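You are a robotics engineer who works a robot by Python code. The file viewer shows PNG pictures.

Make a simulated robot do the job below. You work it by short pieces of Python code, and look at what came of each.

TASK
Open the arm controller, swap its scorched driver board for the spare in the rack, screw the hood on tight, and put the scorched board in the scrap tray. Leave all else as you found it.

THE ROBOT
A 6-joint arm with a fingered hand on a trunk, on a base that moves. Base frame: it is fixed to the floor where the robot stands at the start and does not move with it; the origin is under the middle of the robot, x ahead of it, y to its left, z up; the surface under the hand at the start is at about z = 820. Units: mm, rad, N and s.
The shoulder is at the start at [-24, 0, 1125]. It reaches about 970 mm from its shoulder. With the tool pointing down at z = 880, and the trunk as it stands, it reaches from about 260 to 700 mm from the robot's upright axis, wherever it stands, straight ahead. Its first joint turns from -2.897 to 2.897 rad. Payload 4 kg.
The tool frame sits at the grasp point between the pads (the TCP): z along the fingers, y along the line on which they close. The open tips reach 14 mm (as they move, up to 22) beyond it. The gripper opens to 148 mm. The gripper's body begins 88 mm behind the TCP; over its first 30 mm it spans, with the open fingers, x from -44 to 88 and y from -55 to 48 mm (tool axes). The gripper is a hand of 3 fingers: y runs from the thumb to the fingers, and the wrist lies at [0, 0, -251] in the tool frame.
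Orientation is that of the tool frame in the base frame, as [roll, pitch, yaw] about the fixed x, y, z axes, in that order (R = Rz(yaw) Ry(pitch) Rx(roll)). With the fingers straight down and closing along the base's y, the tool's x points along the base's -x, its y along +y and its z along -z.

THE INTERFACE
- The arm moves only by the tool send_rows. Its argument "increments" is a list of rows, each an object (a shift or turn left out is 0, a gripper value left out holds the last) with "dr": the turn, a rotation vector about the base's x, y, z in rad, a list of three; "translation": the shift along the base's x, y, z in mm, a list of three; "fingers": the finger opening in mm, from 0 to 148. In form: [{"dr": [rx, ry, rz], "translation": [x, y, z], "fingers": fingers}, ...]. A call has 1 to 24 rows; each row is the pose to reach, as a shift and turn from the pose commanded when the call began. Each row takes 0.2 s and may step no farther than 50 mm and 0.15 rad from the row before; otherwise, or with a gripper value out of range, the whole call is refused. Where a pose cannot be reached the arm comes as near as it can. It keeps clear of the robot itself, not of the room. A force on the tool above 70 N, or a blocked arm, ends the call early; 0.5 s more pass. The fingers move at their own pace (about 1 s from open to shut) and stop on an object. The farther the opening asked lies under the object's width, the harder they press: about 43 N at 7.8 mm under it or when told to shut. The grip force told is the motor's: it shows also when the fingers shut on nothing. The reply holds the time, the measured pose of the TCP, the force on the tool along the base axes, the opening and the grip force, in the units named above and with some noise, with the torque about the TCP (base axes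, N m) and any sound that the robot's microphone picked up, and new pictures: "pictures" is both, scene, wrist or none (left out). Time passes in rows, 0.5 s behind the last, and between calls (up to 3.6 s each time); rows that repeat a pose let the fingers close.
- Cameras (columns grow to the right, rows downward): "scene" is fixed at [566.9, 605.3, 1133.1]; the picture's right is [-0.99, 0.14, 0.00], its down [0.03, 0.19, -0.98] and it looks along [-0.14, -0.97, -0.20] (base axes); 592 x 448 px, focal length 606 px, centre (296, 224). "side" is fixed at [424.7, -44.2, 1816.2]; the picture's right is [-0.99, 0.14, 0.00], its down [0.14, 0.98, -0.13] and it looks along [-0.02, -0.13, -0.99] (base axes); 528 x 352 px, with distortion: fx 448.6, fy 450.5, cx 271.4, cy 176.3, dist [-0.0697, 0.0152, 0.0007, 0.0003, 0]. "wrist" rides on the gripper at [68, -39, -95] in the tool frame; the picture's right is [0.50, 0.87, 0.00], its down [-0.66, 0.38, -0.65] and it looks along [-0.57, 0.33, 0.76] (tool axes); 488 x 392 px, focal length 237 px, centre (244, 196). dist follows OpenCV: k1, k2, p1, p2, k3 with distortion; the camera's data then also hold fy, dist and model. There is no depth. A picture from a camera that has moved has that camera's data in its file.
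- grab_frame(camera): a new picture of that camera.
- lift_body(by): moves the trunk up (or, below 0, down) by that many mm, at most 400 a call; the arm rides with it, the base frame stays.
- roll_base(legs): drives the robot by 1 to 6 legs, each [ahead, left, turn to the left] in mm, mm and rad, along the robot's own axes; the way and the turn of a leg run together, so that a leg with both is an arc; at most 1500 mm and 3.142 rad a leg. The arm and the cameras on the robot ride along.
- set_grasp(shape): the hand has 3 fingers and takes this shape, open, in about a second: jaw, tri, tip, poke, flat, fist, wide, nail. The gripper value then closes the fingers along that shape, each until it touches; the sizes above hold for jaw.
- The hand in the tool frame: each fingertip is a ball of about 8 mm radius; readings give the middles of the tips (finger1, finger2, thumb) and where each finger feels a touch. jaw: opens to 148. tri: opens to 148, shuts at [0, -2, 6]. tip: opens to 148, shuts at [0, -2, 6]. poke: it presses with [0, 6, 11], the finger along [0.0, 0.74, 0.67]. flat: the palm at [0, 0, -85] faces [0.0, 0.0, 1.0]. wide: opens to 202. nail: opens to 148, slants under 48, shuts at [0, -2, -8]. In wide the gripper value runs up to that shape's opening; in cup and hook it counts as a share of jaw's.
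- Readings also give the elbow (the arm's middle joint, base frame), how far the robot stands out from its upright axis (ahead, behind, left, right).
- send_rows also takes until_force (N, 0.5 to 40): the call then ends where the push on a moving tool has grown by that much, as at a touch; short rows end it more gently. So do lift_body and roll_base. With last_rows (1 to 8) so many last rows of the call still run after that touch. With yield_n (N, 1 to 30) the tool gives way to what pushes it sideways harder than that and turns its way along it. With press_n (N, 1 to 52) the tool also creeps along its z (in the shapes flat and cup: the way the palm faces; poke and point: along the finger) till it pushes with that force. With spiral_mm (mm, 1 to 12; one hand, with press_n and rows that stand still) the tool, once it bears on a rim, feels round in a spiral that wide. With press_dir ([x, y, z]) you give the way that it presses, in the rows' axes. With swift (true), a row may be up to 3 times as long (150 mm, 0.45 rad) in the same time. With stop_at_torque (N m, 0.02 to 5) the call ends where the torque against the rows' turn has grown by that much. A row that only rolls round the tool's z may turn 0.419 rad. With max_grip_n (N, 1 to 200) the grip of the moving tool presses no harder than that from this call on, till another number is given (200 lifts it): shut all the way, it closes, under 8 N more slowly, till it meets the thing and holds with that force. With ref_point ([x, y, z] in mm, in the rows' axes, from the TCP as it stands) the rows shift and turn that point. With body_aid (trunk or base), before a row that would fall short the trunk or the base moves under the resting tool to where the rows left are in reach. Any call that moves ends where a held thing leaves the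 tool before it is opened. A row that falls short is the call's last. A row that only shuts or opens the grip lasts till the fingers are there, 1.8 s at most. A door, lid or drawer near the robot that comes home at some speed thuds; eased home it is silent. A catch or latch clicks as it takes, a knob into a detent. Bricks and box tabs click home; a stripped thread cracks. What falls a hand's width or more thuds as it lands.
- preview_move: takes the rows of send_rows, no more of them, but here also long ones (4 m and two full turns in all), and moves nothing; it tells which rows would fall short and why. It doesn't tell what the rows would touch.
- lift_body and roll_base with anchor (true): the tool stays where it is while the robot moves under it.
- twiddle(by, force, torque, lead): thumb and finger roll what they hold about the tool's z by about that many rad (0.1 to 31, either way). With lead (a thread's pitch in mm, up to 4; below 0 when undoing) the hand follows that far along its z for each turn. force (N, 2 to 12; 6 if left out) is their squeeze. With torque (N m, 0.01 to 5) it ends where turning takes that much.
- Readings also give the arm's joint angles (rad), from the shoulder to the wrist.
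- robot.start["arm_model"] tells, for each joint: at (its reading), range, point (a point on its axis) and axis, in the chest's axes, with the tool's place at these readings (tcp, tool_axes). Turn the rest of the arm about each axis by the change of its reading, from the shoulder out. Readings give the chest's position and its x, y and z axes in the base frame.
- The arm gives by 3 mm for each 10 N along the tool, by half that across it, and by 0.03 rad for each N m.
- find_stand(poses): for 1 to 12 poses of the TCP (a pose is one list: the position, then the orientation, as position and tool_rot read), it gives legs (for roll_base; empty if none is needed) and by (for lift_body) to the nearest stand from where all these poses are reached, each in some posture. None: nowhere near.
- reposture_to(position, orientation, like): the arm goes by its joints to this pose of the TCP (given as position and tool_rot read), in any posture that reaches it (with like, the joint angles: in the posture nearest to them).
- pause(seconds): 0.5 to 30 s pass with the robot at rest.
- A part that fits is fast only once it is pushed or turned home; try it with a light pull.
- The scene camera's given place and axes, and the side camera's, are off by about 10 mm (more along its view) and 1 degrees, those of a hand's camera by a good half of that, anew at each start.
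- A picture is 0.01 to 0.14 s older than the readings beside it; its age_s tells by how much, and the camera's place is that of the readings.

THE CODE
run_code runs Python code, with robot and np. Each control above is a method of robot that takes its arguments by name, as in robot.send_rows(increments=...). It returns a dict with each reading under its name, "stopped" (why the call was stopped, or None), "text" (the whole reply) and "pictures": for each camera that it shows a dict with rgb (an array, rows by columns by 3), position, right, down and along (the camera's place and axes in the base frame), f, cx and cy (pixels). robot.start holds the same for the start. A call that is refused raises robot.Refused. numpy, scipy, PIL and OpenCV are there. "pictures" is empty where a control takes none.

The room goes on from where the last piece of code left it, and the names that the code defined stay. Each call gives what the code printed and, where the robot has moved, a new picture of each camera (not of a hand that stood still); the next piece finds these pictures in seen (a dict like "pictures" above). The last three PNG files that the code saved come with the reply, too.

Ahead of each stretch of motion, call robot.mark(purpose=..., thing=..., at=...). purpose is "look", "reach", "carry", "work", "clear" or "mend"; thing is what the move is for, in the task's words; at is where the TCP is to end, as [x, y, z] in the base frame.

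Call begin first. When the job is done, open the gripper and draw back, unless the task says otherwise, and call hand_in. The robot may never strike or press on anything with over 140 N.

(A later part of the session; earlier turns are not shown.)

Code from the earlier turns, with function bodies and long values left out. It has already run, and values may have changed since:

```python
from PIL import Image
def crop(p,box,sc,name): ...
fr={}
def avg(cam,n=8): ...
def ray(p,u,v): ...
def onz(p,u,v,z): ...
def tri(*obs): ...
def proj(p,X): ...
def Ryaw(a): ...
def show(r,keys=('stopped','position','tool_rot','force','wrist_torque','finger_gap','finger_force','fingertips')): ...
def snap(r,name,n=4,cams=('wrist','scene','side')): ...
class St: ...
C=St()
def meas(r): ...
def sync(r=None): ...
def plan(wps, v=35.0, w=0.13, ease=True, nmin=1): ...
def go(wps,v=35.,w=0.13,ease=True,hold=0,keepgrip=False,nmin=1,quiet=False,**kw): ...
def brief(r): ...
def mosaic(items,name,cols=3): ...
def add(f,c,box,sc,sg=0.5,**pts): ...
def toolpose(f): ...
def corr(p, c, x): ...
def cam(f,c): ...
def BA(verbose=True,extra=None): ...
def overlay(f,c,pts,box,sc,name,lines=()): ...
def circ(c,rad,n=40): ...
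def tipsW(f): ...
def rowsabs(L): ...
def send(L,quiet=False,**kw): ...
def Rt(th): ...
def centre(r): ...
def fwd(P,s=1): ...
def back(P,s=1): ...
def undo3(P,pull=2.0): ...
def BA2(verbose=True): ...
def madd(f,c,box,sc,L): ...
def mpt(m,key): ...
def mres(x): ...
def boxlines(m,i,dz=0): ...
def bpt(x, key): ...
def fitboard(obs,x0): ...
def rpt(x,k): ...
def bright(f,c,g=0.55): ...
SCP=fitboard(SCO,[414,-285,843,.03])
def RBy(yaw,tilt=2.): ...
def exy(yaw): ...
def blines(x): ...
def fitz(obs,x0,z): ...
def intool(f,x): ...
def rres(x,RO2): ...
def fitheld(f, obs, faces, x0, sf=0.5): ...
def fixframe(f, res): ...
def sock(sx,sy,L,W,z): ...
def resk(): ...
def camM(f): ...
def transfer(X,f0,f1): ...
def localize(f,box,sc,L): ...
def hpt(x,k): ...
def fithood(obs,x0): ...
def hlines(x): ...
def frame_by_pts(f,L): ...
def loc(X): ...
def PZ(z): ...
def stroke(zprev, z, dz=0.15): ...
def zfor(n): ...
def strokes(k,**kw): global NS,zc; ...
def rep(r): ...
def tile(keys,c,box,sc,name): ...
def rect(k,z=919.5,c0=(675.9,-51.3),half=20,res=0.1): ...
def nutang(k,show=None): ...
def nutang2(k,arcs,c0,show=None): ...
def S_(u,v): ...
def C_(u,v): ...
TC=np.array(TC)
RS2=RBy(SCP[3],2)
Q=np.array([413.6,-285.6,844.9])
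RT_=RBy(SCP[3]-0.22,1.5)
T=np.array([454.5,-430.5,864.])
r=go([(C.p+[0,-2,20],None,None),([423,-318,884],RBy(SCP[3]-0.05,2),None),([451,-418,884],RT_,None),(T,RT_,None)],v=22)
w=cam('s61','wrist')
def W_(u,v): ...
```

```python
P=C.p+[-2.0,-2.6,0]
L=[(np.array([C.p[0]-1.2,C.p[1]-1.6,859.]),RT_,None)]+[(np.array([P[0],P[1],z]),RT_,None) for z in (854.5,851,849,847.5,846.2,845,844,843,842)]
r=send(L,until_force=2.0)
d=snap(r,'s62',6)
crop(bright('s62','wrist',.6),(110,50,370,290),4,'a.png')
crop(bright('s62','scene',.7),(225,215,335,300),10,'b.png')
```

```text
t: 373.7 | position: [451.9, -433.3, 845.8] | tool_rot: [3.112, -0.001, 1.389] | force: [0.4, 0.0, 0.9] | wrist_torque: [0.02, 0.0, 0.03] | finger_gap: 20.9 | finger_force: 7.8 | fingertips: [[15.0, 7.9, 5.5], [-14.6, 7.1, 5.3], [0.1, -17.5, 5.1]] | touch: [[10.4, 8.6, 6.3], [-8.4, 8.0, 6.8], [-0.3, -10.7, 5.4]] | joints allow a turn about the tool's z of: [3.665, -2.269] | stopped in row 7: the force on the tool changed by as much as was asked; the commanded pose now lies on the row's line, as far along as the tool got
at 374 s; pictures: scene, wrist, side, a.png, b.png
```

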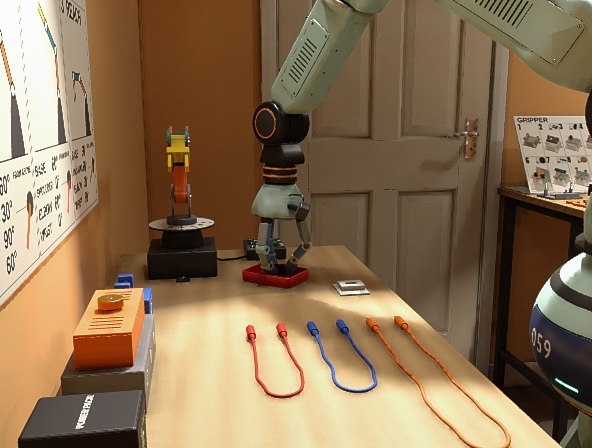

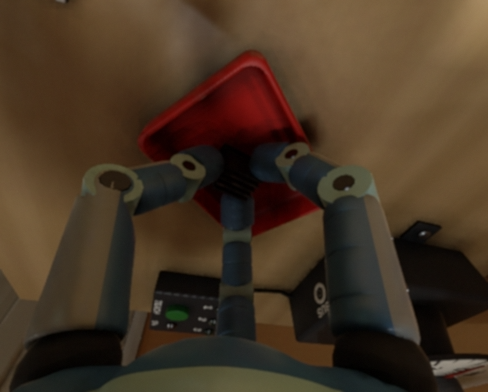

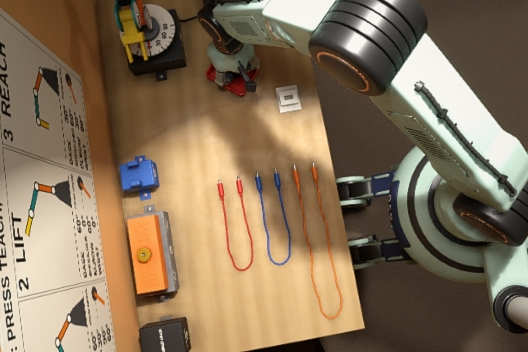

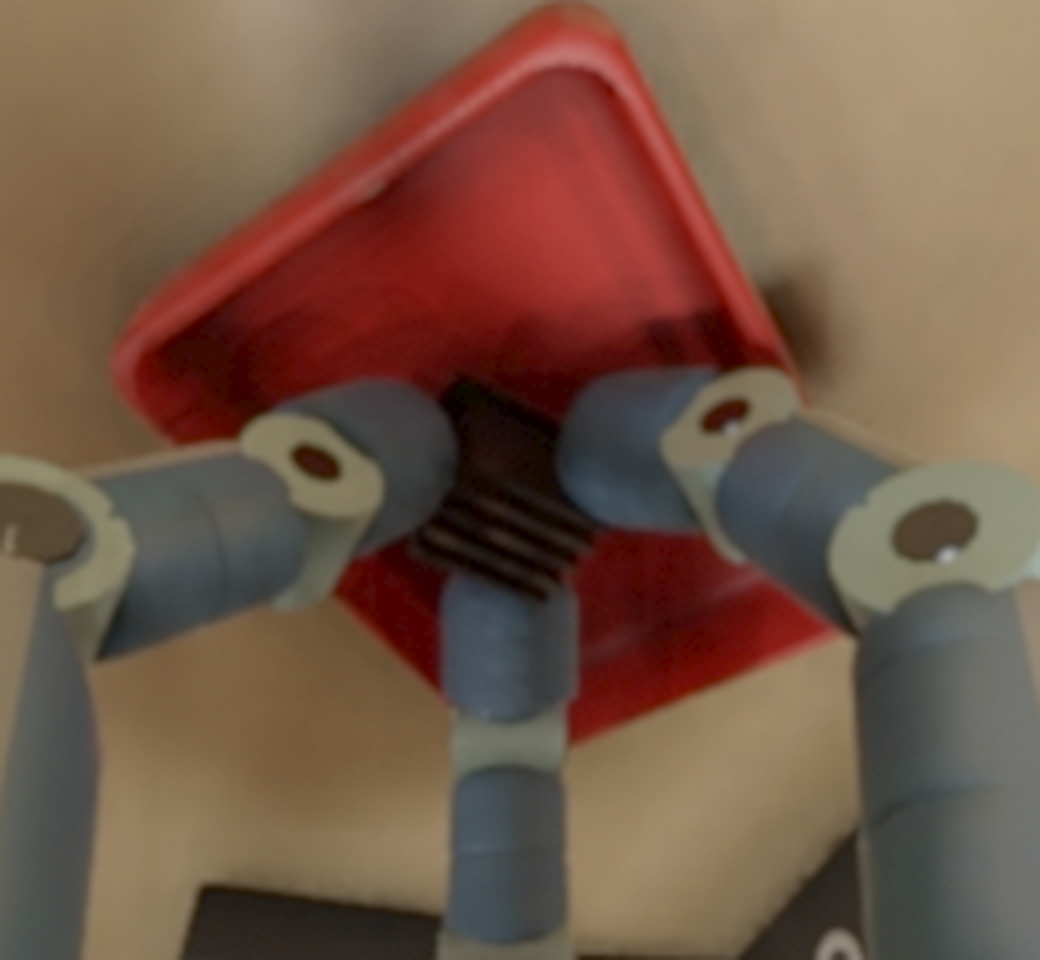

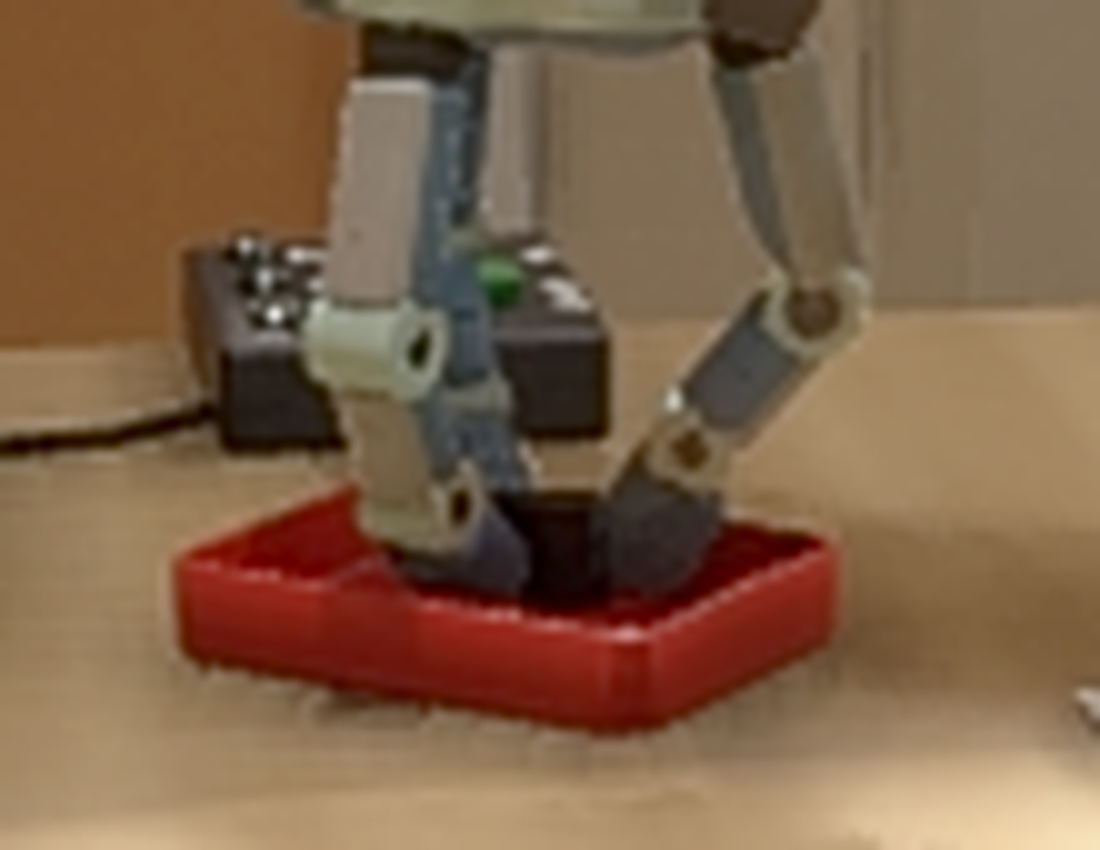

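```python
robot.mark(purpose='clear',thing='scorched driver board',at=[405,-320,1000])
P=C.p.copy(); R0=C.R
L=[(P,R0,28),(P+[0,0,6],R0,29),(P+[0,0,18],R0,32),(P+[-1,3,38],R0,44),(P+[-8,16,66],R0,62),(P+[-19,42,96],R0,80),(P+[-31,70,122],R0,94),(P+[-41,95,142],R0,100),(P+[-46,108,151],R0,100),(P+[-47,112,154],R0,100)]
r=send(L)
d=snap(r,'s63',8)
crop(bright('s63','wrist',.6),(0,0,488,392),2,'a.png')
crop(bright('s63','scene',.8),(225,230,385,310),8,'b.png')
A=Image.fromarray(np.vstack([fr['s0']['side']['rgb'],fr['s63']['side']['rgb']])); A=A.resize((A.width*2,A.height*2),Image.LANCZOS); A.save('c.png')
```

```text
t: 376.4 | position: [406.4, -319.9, 1000.7] | tool_rot: [3.111, 0.001, 1.389] | force: [0.3, 0.5, -0.6] | wrist_torque: [0.0, -0.01, 0.01] | finger_gap: 97.6 | finger_force: 0.1 | fingertips: [[49.2, 28.8, 5.6], [-50.3, 28.7, 5.8], [0.4, -56.0, 5.9]] | joints allow a turn about the tool's z of: [3.491, -2.443]
at 376 s; pictures: scene, wrist, side, a.png, b.png, c.png
```

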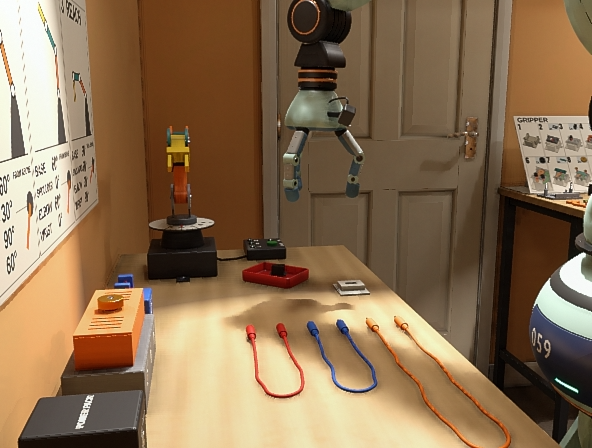

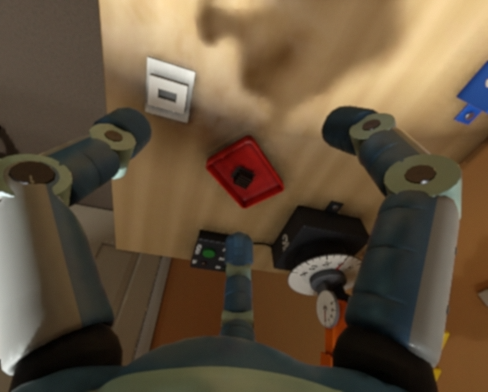

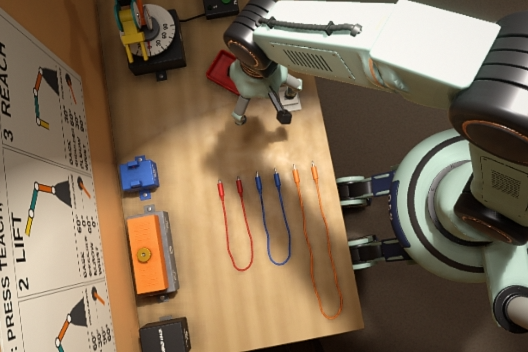

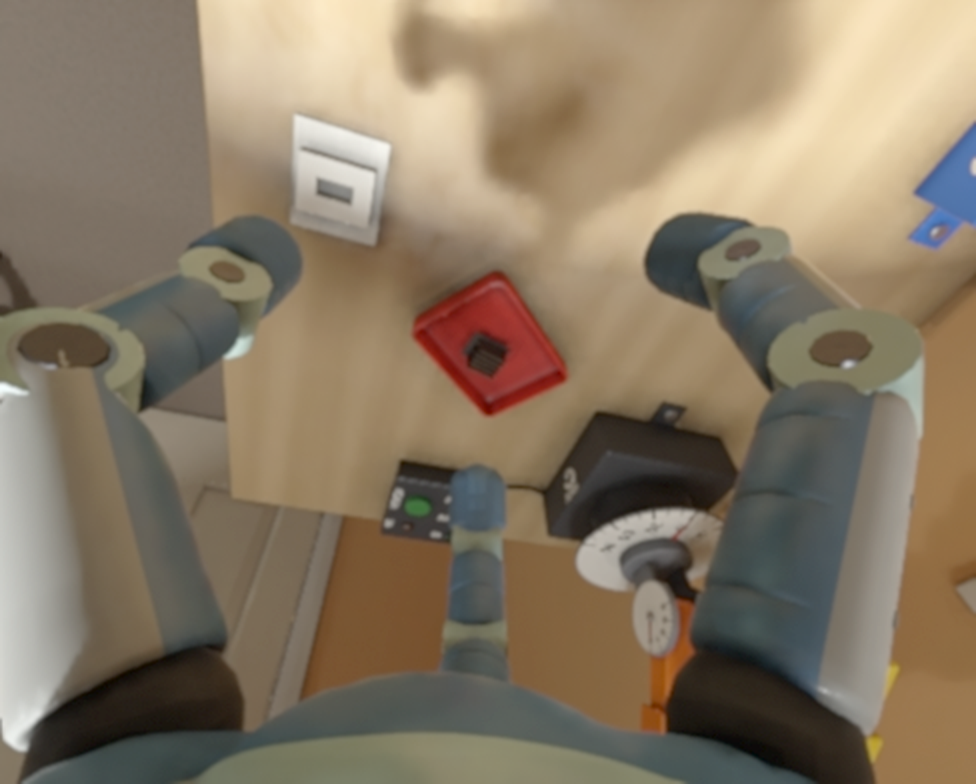

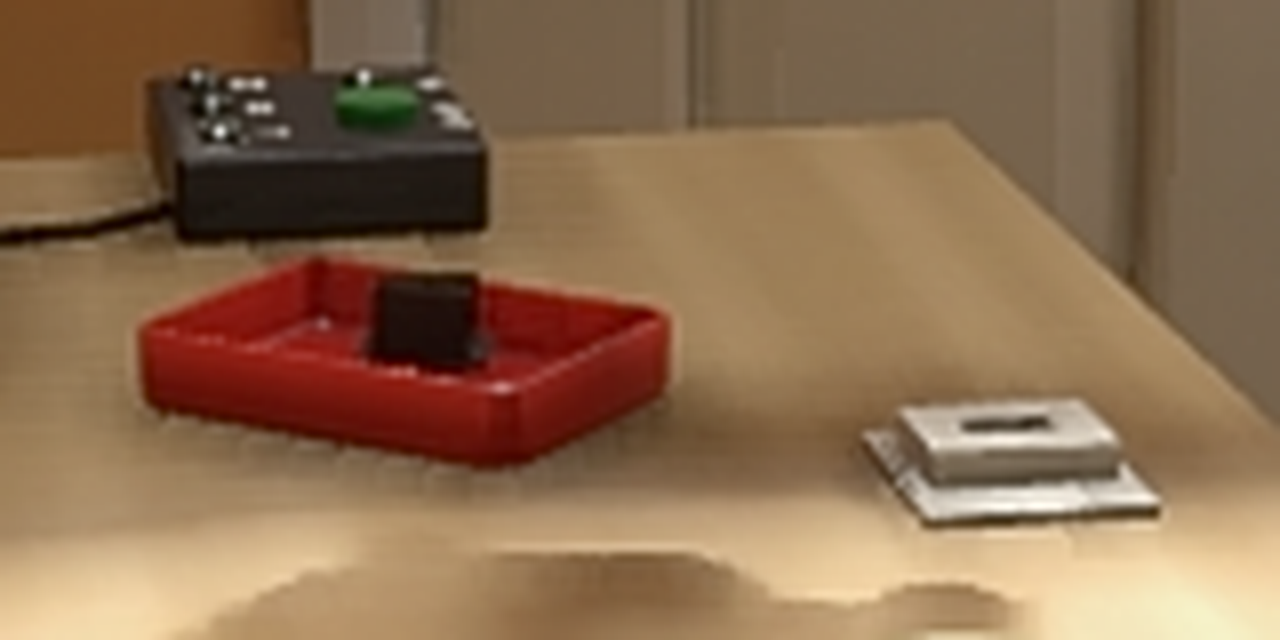

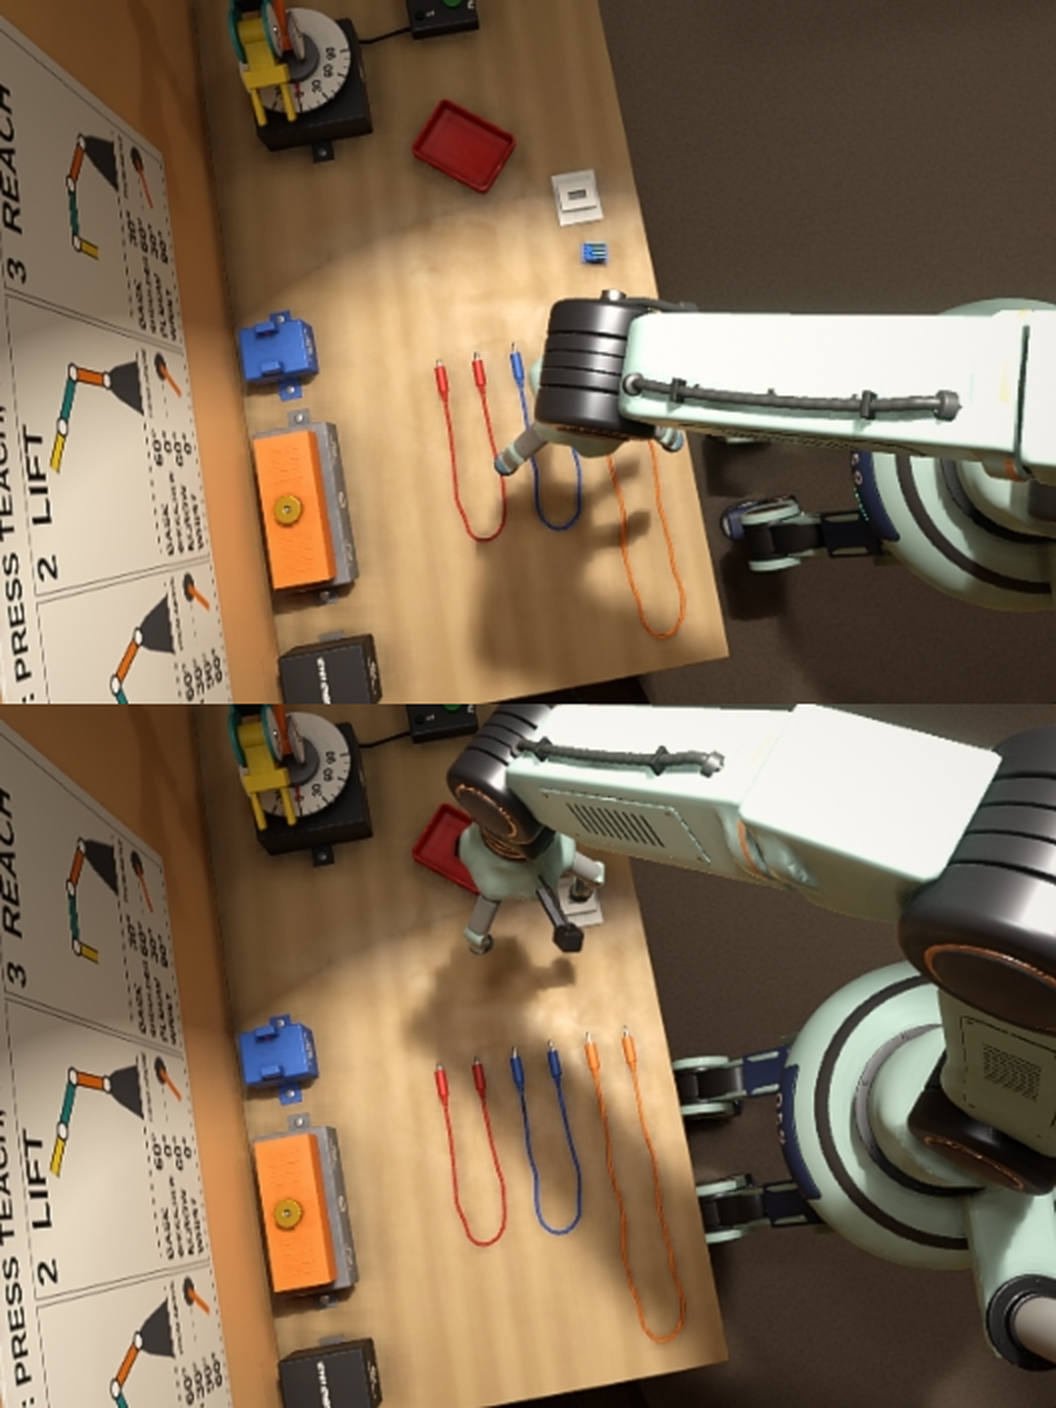

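```python
d=snap(C.r,'s64',16,cams=('scene',))
tile(['s0','s64'],'scene',(88,283,134,320),15,'t.png')
for k in ('s0','s1','s2','s64'):
    a=fr[k]['scene']['rgb'].astype(float)
    col=a[290:314,103:118].mean(1)
    print(k,np.round(col[:,0]).astype(int).tolist())
A=Image.fromarray(np.hstack([fr['s0']['scene']['rgb'],fr['s64']['scene']['rgb']])); A.save('c.png')
```

```text
s0 [254, 251, 231, 233, 219, 170, 163, 172, 169, 161, 182, 202, 169, 174, 175, 173, 174, 175, 172, 137, 100, 126, 143, 174]
s1 [253, 251, 231, 233, 219, 169, 163, 172, 168, 160, 182, 201, 169, 174, 176, 174, 174, 176, 172, 137, 99, 124, 142, 173]
s2 [253, 252, 235, 222, 206, 150, 132, 127, 128, 126, 151, 184, 143, 142, 142, 141, 142, 143, 140, 112, 92, 130, 153, 192]
s64 [253, 252, 219, 244, 227, 171, 163, 167, 169, 161, 181, 207, 172, 175, 176, 174, 174, 175, 172, 147, 103, 123, 140, 171]
at 376 s; pictures: t.png, c.png
```

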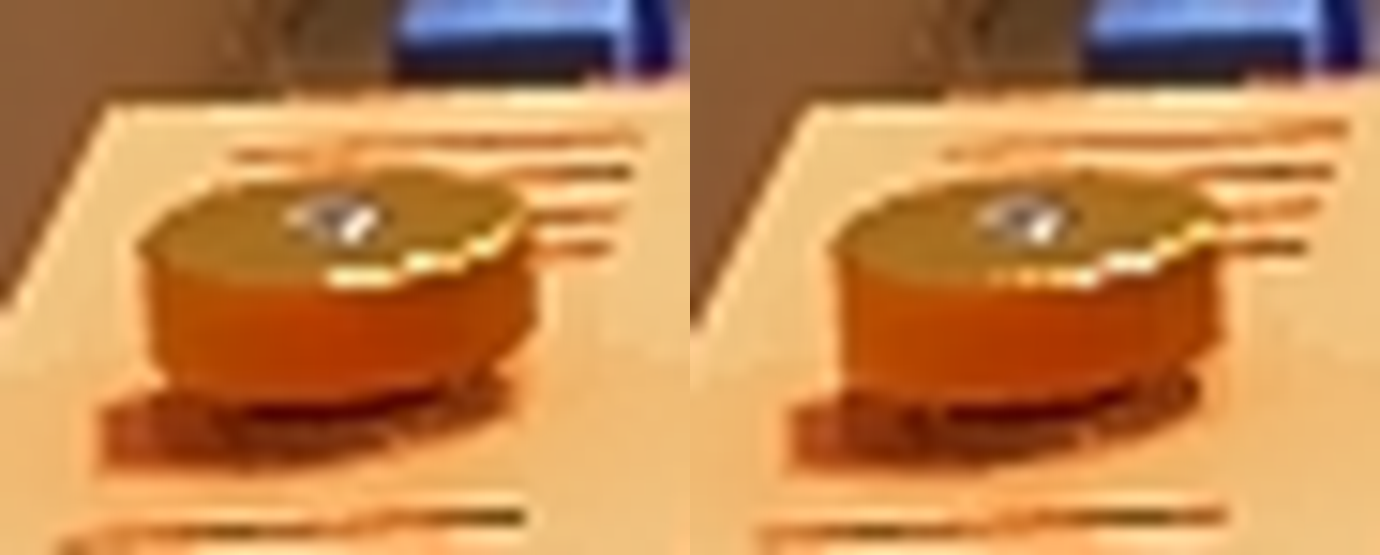

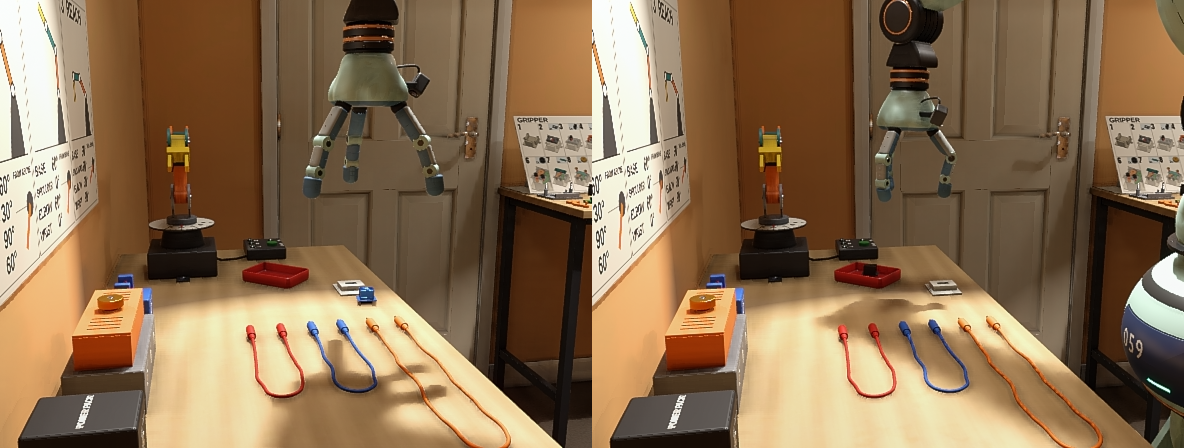

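Request:
hand_in()

```text
Handed in.
```

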